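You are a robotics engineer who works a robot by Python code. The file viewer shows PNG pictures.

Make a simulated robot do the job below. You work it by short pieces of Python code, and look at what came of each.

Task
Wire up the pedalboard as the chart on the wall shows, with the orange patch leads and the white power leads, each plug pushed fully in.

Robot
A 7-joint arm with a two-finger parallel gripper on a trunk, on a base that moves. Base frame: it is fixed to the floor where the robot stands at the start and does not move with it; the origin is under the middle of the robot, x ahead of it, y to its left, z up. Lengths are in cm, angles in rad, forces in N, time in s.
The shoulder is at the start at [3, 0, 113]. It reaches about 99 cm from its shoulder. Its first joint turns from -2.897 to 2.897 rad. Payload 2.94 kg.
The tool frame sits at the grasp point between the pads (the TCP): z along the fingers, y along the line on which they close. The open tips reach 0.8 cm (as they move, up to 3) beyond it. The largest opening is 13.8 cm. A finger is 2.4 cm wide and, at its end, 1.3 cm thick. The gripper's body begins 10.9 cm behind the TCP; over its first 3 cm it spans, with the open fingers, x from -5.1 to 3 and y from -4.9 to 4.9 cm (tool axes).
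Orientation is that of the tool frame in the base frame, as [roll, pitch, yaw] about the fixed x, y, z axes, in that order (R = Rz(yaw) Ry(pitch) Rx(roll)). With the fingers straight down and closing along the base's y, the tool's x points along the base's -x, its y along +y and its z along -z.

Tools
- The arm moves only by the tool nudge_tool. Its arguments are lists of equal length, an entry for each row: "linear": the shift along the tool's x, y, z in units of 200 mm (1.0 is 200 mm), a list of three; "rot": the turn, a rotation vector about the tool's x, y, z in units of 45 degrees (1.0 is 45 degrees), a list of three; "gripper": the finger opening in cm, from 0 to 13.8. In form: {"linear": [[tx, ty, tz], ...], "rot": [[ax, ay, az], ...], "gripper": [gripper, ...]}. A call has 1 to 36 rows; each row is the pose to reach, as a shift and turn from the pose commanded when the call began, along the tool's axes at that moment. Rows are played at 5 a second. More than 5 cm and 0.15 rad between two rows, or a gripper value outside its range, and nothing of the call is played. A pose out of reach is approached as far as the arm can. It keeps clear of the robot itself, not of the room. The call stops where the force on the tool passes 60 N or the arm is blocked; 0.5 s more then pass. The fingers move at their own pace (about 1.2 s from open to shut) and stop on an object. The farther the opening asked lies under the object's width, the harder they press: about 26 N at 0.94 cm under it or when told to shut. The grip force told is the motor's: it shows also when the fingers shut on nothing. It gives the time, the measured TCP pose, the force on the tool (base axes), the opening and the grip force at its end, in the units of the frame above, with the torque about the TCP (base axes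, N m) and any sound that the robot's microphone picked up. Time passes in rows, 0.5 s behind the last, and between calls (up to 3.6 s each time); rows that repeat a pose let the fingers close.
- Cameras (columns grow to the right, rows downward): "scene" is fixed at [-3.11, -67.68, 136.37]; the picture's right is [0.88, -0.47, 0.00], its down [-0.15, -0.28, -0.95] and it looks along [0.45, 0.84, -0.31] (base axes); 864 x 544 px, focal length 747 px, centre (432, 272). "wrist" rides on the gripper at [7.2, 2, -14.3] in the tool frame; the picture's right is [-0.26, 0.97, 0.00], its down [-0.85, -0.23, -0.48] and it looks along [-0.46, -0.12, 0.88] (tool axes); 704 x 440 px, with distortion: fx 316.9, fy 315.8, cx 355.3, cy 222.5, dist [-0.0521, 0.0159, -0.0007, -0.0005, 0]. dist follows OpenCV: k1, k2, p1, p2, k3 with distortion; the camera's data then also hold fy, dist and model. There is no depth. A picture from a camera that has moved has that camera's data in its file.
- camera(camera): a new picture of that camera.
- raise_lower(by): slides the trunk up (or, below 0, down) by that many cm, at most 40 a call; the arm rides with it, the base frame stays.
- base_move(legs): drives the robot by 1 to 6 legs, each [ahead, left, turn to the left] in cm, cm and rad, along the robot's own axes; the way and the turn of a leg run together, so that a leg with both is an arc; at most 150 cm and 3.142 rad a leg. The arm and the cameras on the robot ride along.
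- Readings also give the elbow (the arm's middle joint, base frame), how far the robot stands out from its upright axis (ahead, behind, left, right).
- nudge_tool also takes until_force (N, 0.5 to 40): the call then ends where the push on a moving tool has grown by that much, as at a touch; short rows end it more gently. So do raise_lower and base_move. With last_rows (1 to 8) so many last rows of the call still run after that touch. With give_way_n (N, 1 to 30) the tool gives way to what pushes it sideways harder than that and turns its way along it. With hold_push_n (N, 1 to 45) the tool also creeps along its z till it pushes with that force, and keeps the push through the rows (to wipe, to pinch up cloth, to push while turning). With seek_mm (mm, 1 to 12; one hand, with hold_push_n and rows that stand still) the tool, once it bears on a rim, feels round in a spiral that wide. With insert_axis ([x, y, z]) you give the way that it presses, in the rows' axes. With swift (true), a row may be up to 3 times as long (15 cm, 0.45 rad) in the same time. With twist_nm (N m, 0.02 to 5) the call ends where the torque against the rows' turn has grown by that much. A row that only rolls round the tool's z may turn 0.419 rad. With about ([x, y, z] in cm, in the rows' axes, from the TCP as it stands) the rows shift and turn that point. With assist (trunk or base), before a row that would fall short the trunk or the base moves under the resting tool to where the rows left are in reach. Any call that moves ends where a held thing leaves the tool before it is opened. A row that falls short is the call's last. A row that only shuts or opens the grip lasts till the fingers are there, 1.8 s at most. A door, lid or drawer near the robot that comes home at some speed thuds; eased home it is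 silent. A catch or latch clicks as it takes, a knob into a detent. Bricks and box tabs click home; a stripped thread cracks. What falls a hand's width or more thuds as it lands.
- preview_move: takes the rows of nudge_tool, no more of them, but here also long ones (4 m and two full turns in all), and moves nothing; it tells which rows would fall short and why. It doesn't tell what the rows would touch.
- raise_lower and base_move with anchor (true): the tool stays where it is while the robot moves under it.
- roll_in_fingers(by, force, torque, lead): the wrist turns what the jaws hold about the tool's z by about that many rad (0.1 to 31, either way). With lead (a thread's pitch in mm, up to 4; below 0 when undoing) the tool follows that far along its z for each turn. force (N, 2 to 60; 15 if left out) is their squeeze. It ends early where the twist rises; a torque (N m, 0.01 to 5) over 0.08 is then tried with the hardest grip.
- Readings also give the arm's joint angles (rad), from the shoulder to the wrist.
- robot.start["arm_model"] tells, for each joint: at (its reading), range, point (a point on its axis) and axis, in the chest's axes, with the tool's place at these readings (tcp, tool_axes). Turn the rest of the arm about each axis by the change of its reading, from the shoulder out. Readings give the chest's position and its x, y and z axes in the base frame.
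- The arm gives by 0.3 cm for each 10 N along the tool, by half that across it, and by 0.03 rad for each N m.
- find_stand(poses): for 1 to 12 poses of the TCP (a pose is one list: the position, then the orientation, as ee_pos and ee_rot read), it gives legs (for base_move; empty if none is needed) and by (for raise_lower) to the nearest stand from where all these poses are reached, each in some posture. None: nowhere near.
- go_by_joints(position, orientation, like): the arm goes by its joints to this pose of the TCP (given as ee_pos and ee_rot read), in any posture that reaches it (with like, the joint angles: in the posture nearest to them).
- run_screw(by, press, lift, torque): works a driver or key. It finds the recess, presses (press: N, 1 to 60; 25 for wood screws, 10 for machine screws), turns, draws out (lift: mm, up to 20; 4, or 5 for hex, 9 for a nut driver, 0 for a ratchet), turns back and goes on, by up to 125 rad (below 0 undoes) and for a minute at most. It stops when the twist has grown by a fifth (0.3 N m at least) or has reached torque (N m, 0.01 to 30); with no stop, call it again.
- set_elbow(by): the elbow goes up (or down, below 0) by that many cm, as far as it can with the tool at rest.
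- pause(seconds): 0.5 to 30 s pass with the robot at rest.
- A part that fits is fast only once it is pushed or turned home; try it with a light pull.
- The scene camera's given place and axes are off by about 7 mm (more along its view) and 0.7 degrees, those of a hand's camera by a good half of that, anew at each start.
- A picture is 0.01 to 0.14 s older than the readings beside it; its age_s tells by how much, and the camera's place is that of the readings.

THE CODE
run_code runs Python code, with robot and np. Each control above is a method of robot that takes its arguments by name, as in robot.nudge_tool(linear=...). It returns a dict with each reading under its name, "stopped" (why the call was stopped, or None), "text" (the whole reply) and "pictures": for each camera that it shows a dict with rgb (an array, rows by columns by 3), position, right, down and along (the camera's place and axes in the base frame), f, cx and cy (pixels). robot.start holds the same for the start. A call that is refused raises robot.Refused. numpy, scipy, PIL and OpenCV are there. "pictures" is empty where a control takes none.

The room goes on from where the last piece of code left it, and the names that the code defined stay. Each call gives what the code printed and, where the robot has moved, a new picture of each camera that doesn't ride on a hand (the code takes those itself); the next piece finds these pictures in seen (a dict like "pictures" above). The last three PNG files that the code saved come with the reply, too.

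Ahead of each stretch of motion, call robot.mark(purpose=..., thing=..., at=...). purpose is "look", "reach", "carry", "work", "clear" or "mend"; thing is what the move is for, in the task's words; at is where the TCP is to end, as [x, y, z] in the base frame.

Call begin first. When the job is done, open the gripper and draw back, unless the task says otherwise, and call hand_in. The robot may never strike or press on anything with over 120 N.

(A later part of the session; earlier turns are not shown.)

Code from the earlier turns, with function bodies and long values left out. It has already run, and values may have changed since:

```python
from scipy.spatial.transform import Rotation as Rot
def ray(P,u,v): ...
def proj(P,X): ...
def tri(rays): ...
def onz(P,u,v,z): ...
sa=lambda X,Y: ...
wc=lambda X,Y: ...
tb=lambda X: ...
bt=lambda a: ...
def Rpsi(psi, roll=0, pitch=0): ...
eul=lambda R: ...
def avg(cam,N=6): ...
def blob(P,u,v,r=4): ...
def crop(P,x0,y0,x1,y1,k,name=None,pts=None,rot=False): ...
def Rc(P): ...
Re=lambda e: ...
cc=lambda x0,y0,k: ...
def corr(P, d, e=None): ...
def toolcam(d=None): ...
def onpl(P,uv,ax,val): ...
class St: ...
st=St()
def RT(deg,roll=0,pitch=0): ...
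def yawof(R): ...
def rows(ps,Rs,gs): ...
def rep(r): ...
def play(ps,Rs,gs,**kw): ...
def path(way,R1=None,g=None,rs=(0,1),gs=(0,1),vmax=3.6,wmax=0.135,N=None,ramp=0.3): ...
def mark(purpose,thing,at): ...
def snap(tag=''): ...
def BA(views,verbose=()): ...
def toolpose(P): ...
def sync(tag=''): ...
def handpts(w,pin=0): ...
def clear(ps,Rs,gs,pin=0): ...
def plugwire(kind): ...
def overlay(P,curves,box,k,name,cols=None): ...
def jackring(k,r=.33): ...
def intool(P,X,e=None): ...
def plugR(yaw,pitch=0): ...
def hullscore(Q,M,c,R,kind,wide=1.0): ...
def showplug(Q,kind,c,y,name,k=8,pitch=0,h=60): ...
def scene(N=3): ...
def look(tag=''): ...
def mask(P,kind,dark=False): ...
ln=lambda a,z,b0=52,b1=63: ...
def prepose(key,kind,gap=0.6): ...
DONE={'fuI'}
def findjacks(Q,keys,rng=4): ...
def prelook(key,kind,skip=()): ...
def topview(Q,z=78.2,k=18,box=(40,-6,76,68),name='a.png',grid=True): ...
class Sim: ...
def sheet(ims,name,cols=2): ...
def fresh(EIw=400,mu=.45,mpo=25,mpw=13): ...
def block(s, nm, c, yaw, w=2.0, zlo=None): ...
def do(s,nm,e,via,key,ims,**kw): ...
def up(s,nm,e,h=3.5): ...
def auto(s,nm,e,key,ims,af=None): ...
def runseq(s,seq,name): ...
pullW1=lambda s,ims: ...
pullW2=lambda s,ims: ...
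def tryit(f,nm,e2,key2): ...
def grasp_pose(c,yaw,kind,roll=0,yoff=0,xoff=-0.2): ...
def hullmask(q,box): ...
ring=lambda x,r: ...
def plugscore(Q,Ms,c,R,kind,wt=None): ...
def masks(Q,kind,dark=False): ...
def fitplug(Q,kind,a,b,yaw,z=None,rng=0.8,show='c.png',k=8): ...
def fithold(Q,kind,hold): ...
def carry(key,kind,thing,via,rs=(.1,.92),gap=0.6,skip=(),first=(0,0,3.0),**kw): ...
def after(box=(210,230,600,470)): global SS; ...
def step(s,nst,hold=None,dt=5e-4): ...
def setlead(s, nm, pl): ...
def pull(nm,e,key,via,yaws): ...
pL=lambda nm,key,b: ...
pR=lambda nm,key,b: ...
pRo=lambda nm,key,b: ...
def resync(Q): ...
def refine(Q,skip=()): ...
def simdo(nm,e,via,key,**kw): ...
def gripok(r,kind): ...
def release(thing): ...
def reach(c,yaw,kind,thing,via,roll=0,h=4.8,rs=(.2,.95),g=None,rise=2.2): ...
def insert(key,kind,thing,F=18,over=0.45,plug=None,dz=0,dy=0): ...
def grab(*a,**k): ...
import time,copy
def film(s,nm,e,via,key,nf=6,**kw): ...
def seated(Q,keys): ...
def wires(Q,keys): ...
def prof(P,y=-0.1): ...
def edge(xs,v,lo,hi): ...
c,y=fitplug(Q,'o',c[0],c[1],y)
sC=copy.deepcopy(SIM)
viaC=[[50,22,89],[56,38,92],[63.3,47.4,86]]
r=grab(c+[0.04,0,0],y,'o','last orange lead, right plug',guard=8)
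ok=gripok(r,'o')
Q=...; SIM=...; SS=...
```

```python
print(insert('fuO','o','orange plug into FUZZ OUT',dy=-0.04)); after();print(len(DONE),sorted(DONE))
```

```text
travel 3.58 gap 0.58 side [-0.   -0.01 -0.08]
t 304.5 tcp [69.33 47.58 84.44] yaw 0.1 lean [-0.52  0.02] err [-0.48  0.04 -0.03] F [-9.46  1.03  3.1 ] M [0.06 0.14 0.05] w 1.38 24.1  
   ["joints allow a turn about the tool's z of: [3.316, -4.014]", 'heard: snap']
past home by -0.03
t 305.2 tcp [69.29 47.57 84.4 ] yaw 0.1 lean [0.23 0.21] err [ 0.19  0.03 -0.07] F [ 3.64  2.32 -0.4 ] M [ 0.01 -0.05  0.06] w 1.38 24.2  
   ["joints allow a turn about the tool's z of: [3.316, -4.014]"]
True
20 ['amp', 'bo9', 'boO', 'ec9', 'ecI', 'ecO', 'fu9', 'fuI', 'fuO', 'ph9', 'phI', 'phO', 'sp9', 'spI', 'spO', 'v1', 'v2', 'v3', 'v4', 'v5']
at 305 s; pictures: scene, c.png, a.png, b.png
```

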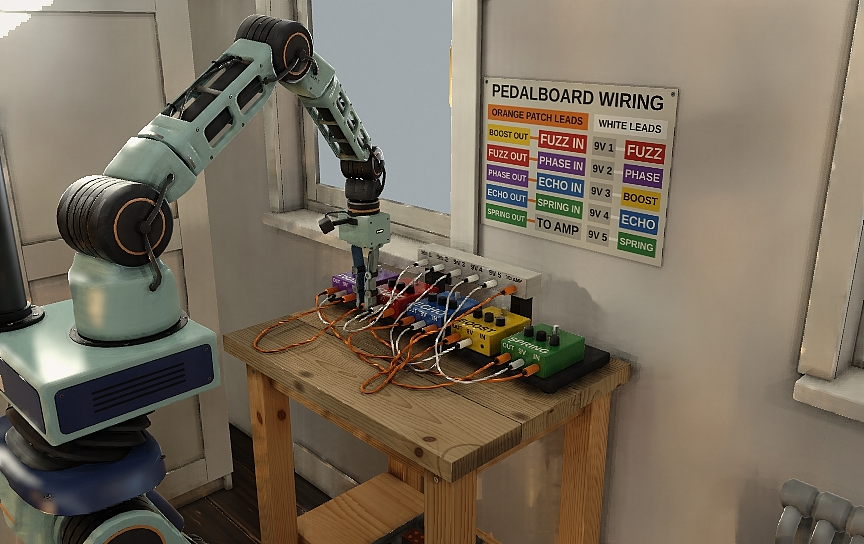

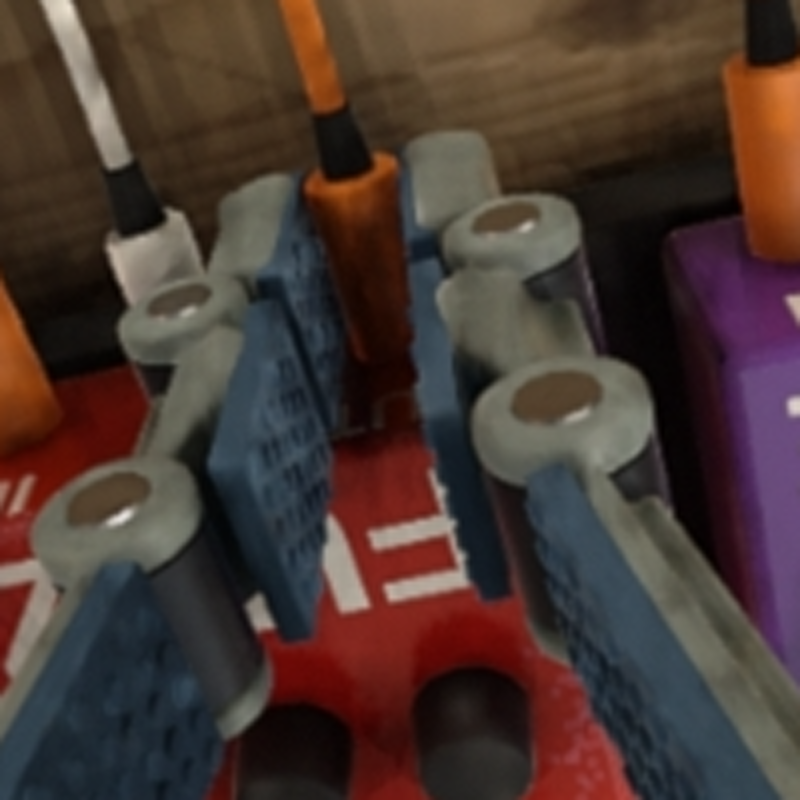

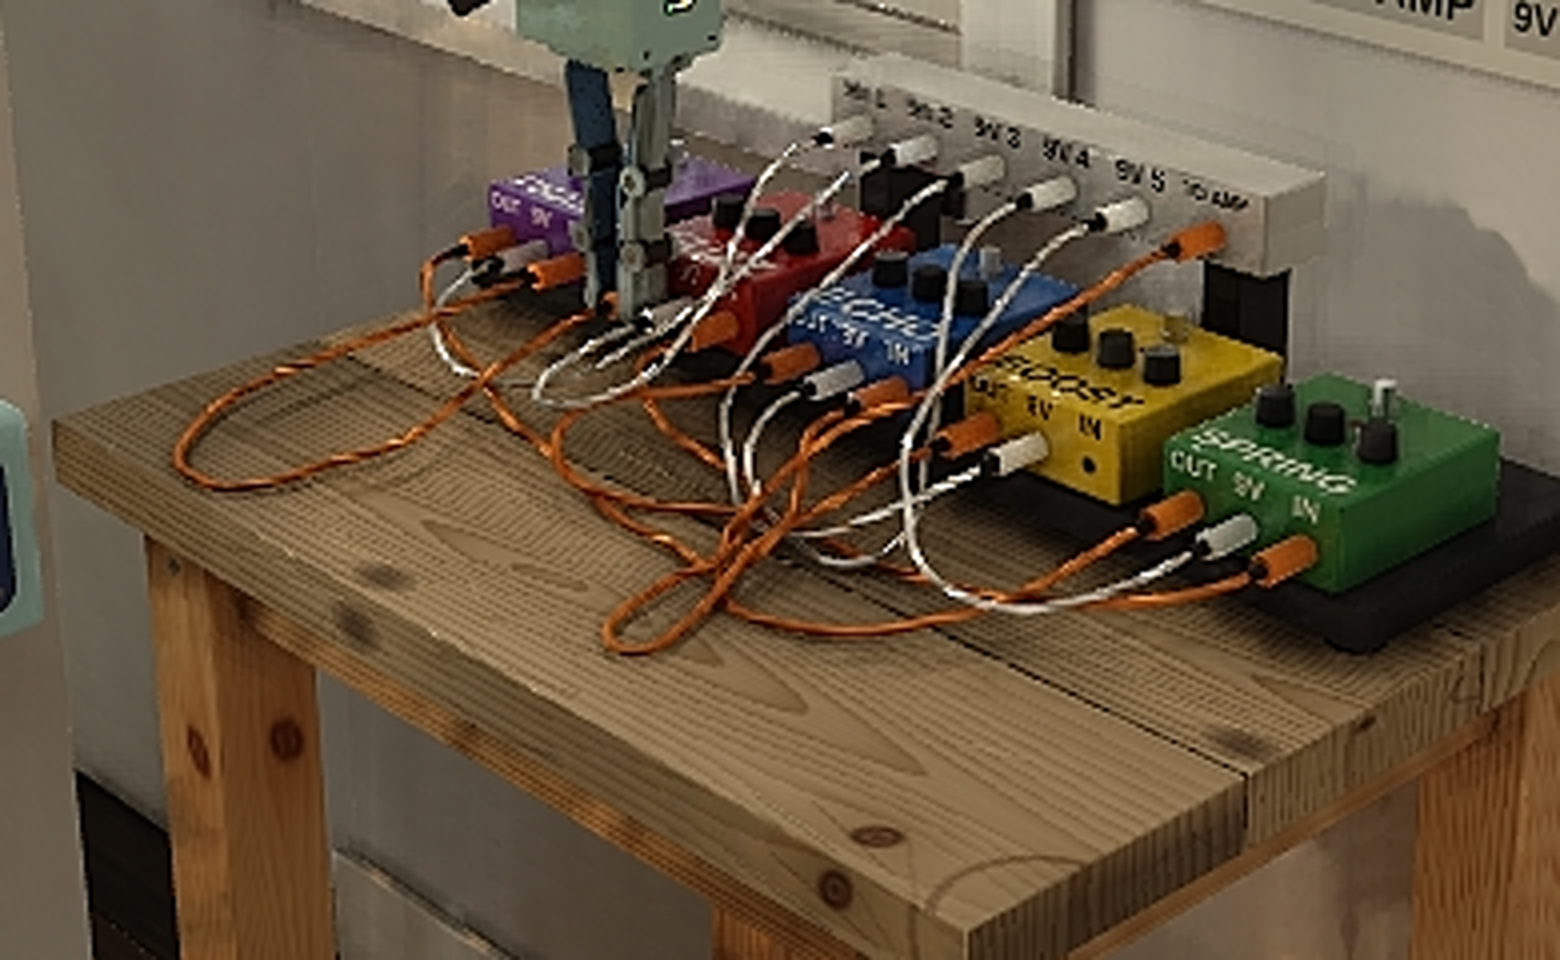

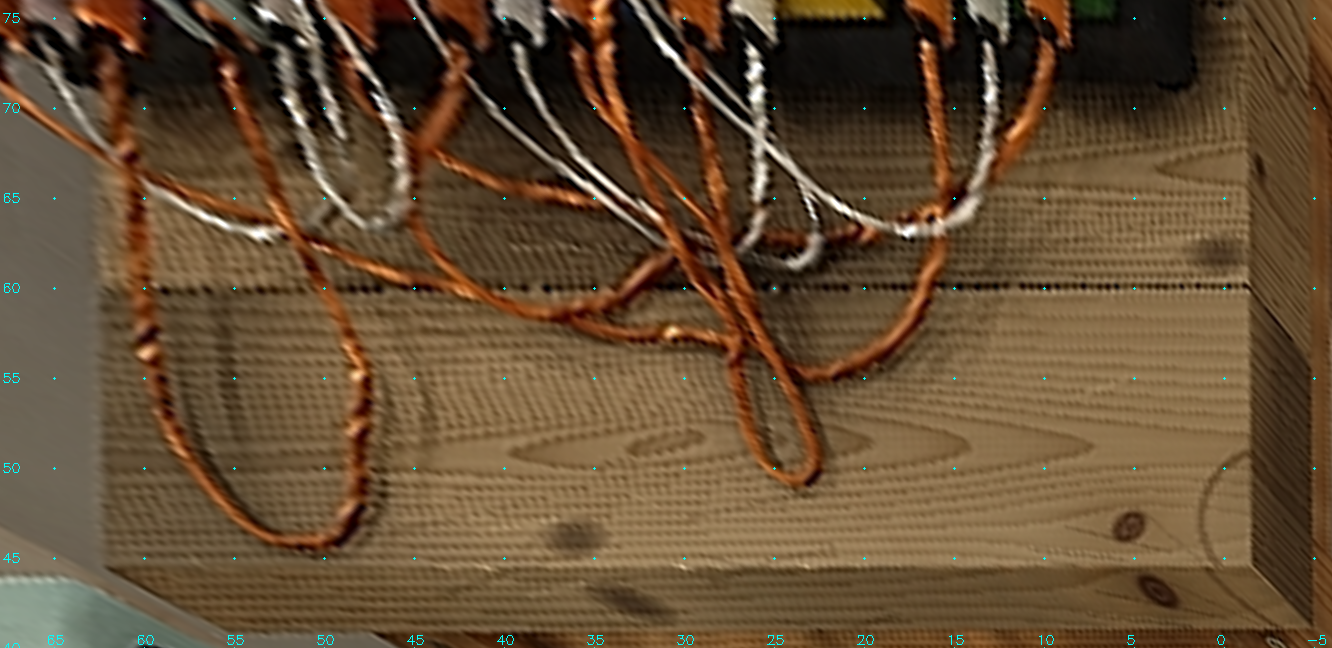

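```python
release('orange plug in FUZZ OUT')
here=tb(st.p);goal=[58,34,101]
pl=path([here+[-0.25,0,3.0],[66.5,45,93],goal],RT(0),g=13,gs=(.4,1));clear(*pl)
mark('clear','pedalboard',goal);play(*pl)
Q=look('final');Q,ob=refine(Q);crop(Q,0,0,704,440,2,'b.png')
keys=sorted(DONE);print(seated(Q,keys))
overlay(Q,wires(Q,keys),(60,90,660,370),3,'c.png')
SS=scene();crop(SS,290,230,600,420,5,'a.png')
```

```text
t 305.9 tcp [69.28 47.47 84.46] yaw -0.3 lean [0.17 0.09] err [ 0.07 -0.16 -0.01] F [ 0.15  0.17 -1.  ] M [-0.01 -0.02  0.03] w 1.98 0.2  
   ["joints allow a turn about the tool's z of: [3.316, -4.014]"]
rows 12 clear {'pedals': 0.29, 'knobs': 3.59, 'bar': 9.34}
t 308.8 tcp [ 57.92  34.03 100.9 ] yaw -0.2 lean [ 0.11 -0.09] err [-0.08  0.03 -0.1 ] F [0.12 0.07 0.4 ] M [-0.01 -0.03 -0.02] w 12.99 0.0  
   ["joints allow a turn about the tool's z of: [2.967, -4.014]"]
cam-cmd [ 0.06 -0.02  0.  ] ee-cmd [-0.08  0.03 -0.1 ]
jacks {'boI': 0.2} shift [-0.03 -0.03 -0.  ]
{'amp': [-0.01, 0.05], 'bo9': [-0.15, 0.07], 'boO': [-0.13, 0.12], 'ec9': [-0.06, 0.0], 'ecI': [-0.07, -0.03], 'ecO': [-0.13, -0.08], 'fu9': [-0.07, 0.03], 'fuI': [0.03, 0.12], 'fuO': [3.25, -2.97], 'ph9': [-0.03, 0.01], 'phI': [-0.32, 0.02], 'phO': [-0.08, -0.07], 'sp9': [-0.68, 0.0], 'spI': [-0.22, -0.07], 'spO': [17.38, 0.97], 'v1': [-0.05, 0.0], 'v2': [-0.02, -0.01], 'v3': [-0.01, 0.0], 'v4': [-0.01, -0.01], 'v5': [0.06, -0.01]}
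at 309 s; pictures: scene, b.png, c.png, a.png
```

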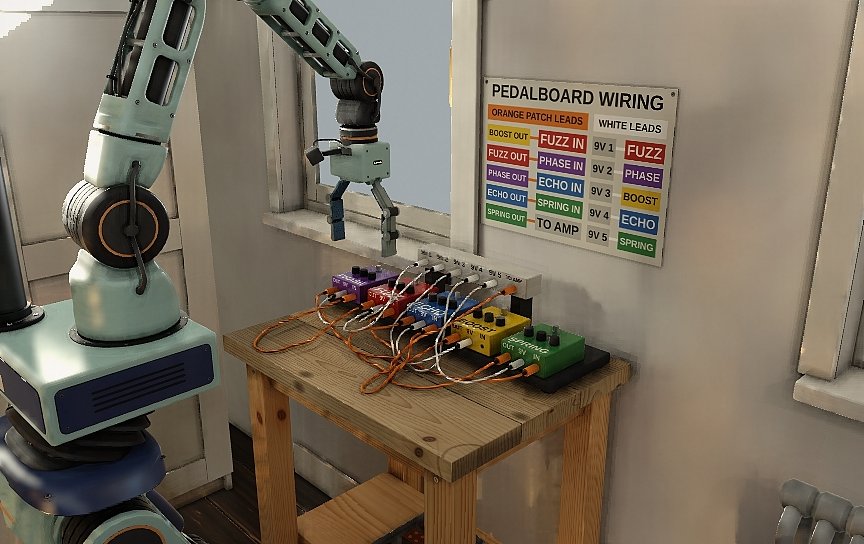

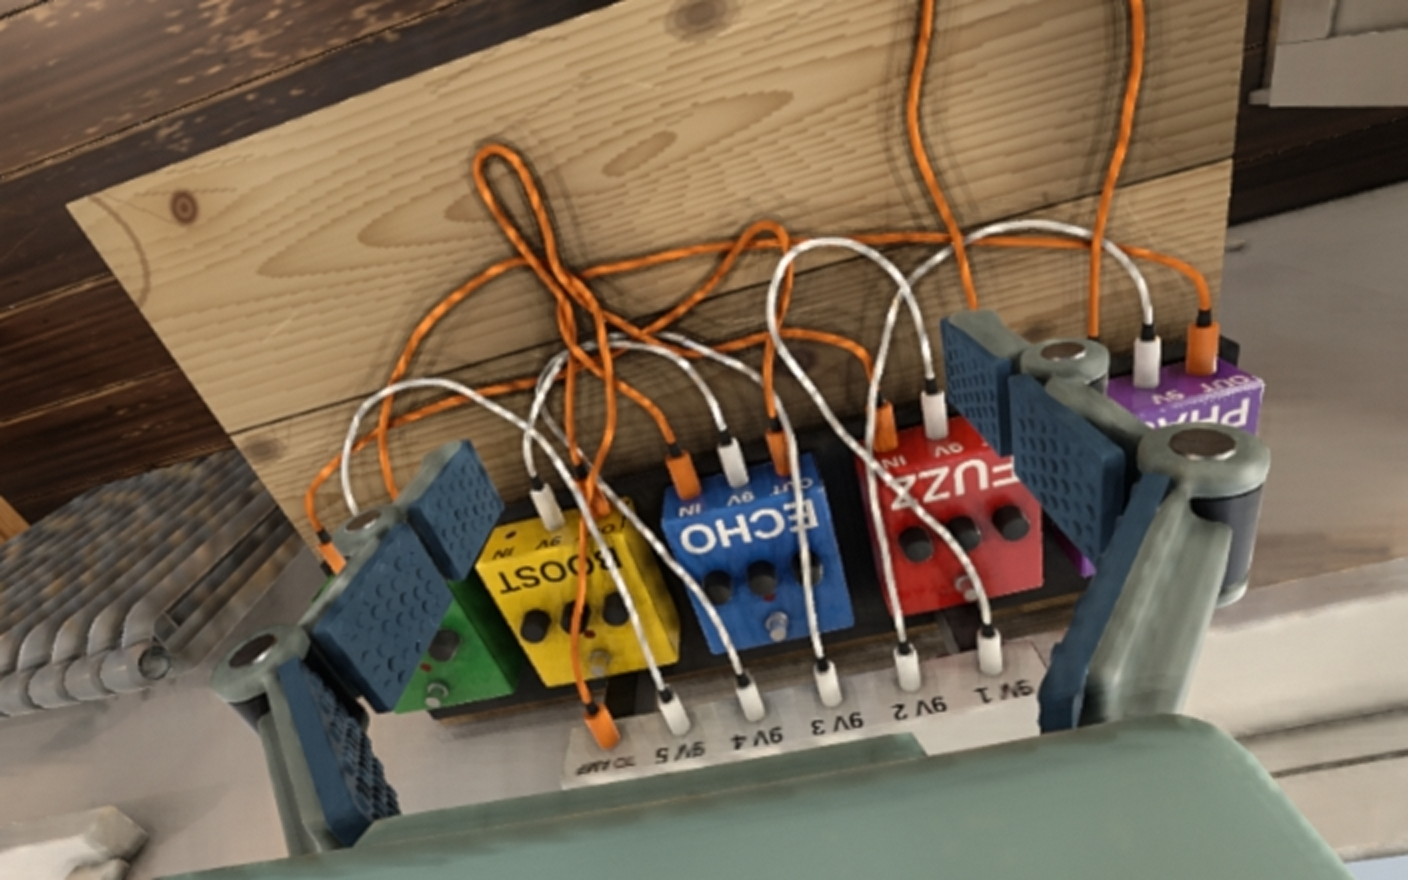

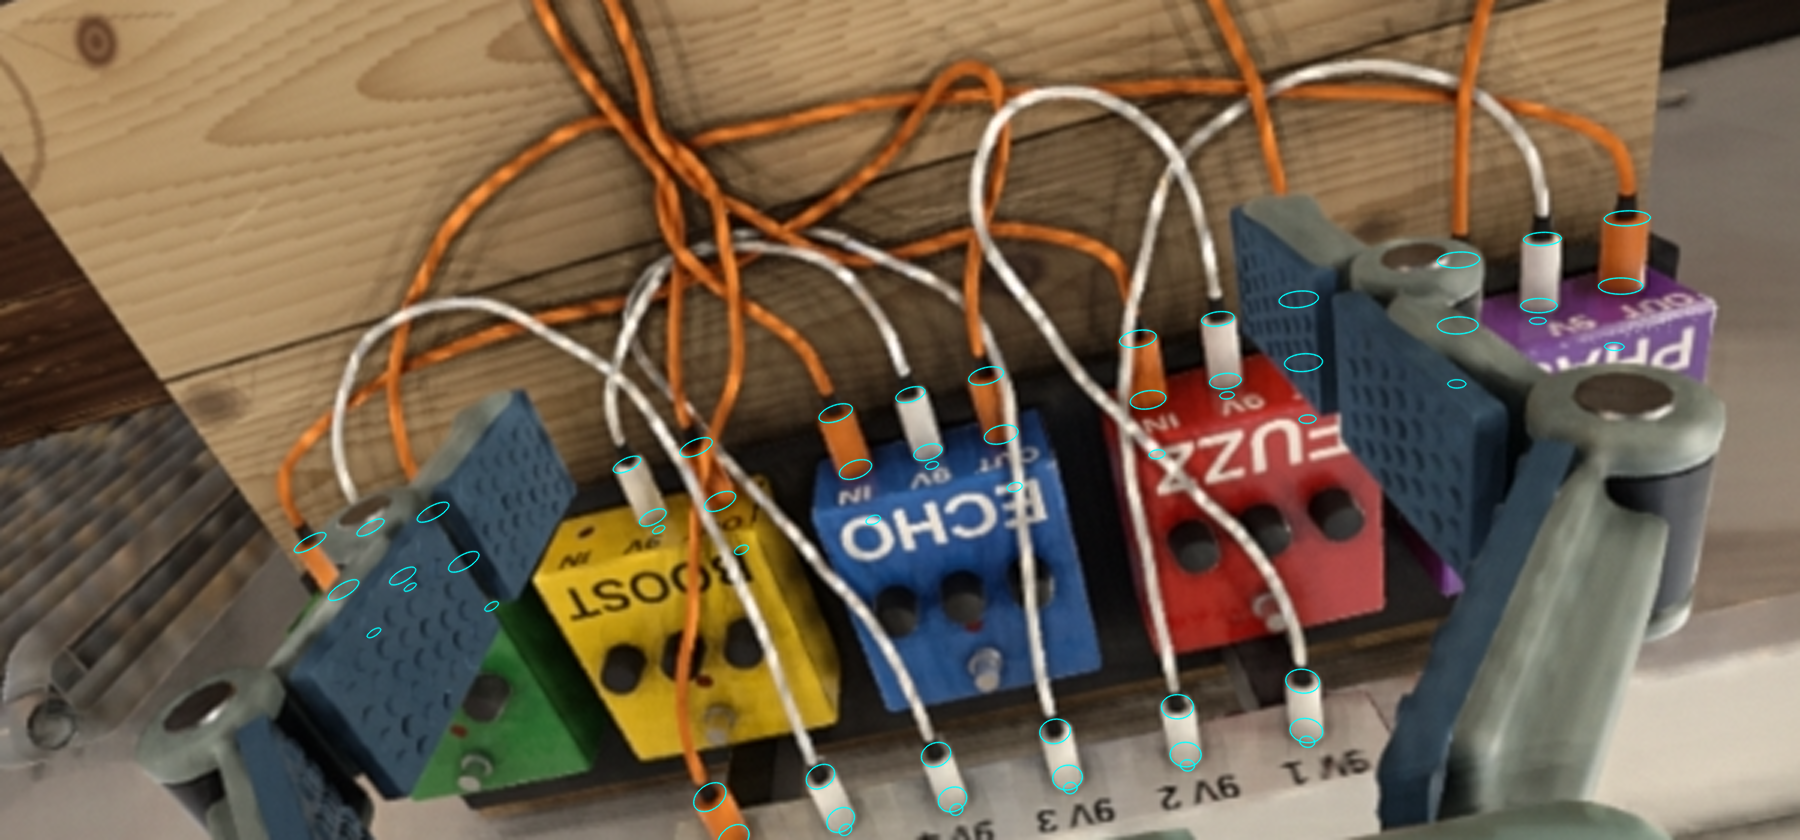

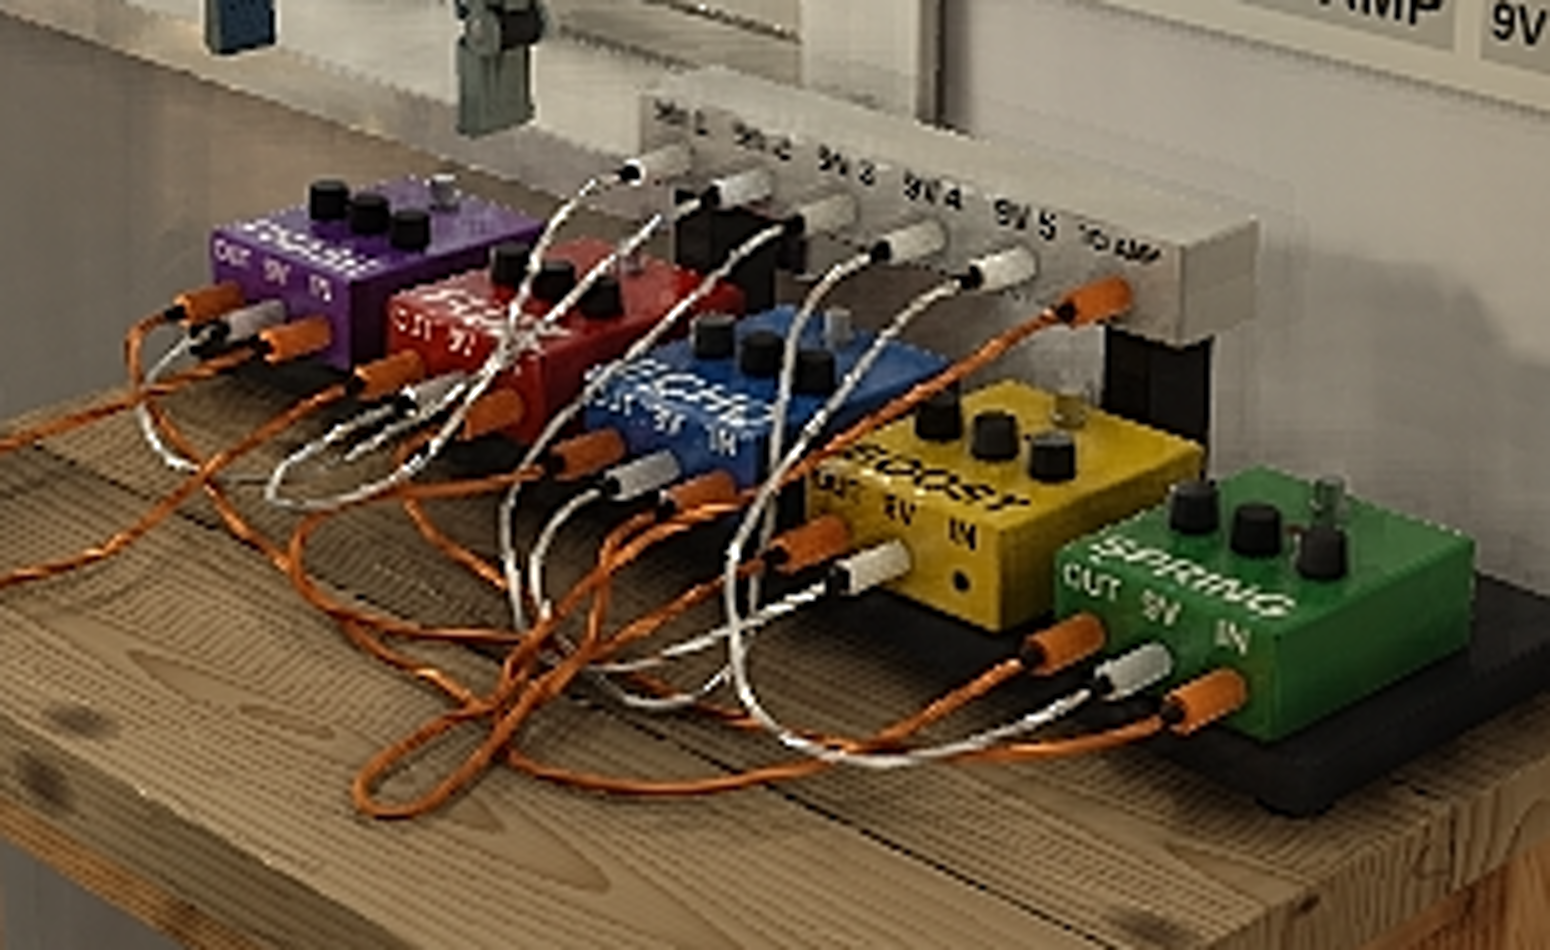

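```python
SS=scene()
print(seated(SS,['fuO','phI','phO','spO','spI','boO','ecI','amp','sp9','bo9']))
a_=overlay(SS,wires(SS,['phO','ph9','phI','fuO','fu9','fuI']),(315,275,405,325),14,'a.png')
b_=overlay(SS,wires(SS,['spO','sp9','spI','boO','bo9']),(435,325,550,385),12,'b.png')
crop(SS,475,65,690,275,5,'c.png')
```

```text
{'fuO': [-0.11, -0.03], 'phI': [-0.23, -0.07], 'phO': [-0.27, -0.16], 'spO': [-0.04, -0.01], 'spI': [-0.08, 0.04], 'boO': [-0.09, -0.02], 'ecI': [-0.15, -0.16], 'amp': [-0.05, -0.06], 'sp9': [-0.04, 0.05], 'bo9': [-0.17, 0.07]}
at 309 s; pictures: a.png, b.png, c.png
```

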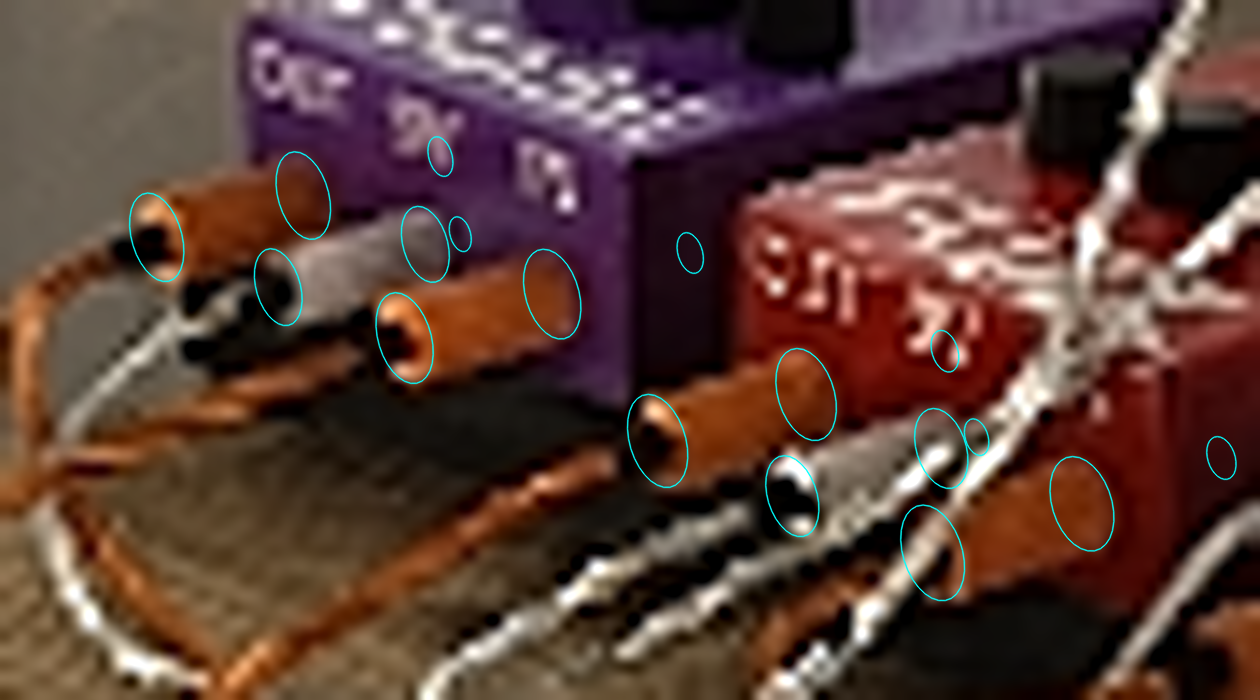

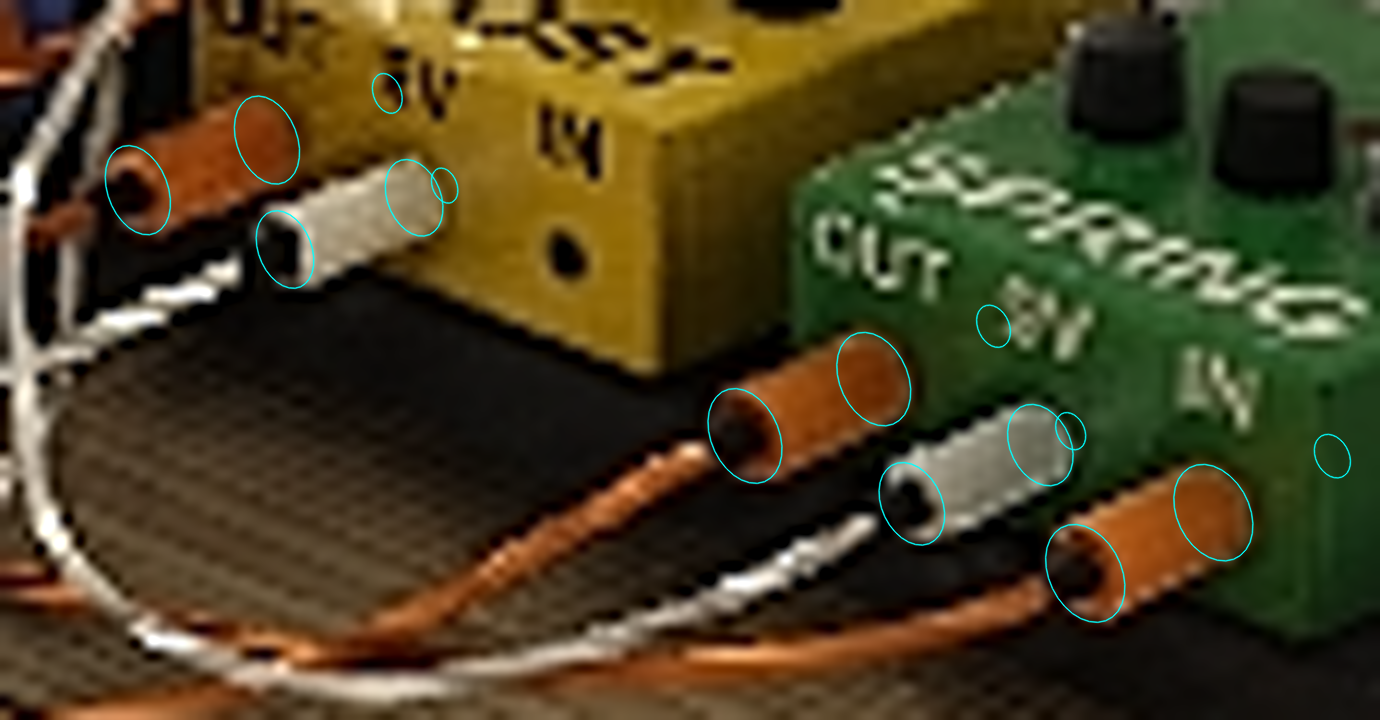

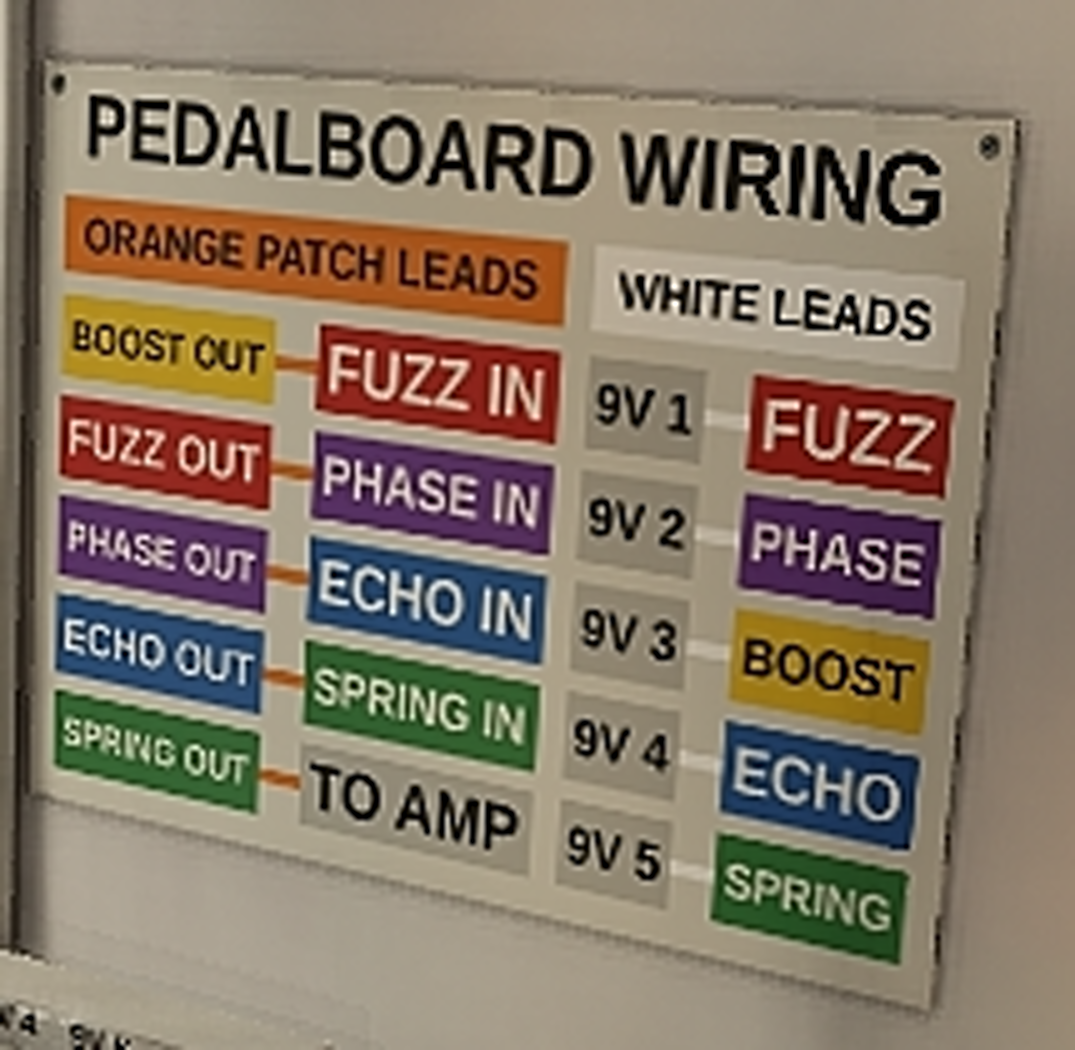

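Request:
hand_in()

```text
Handed in.
```

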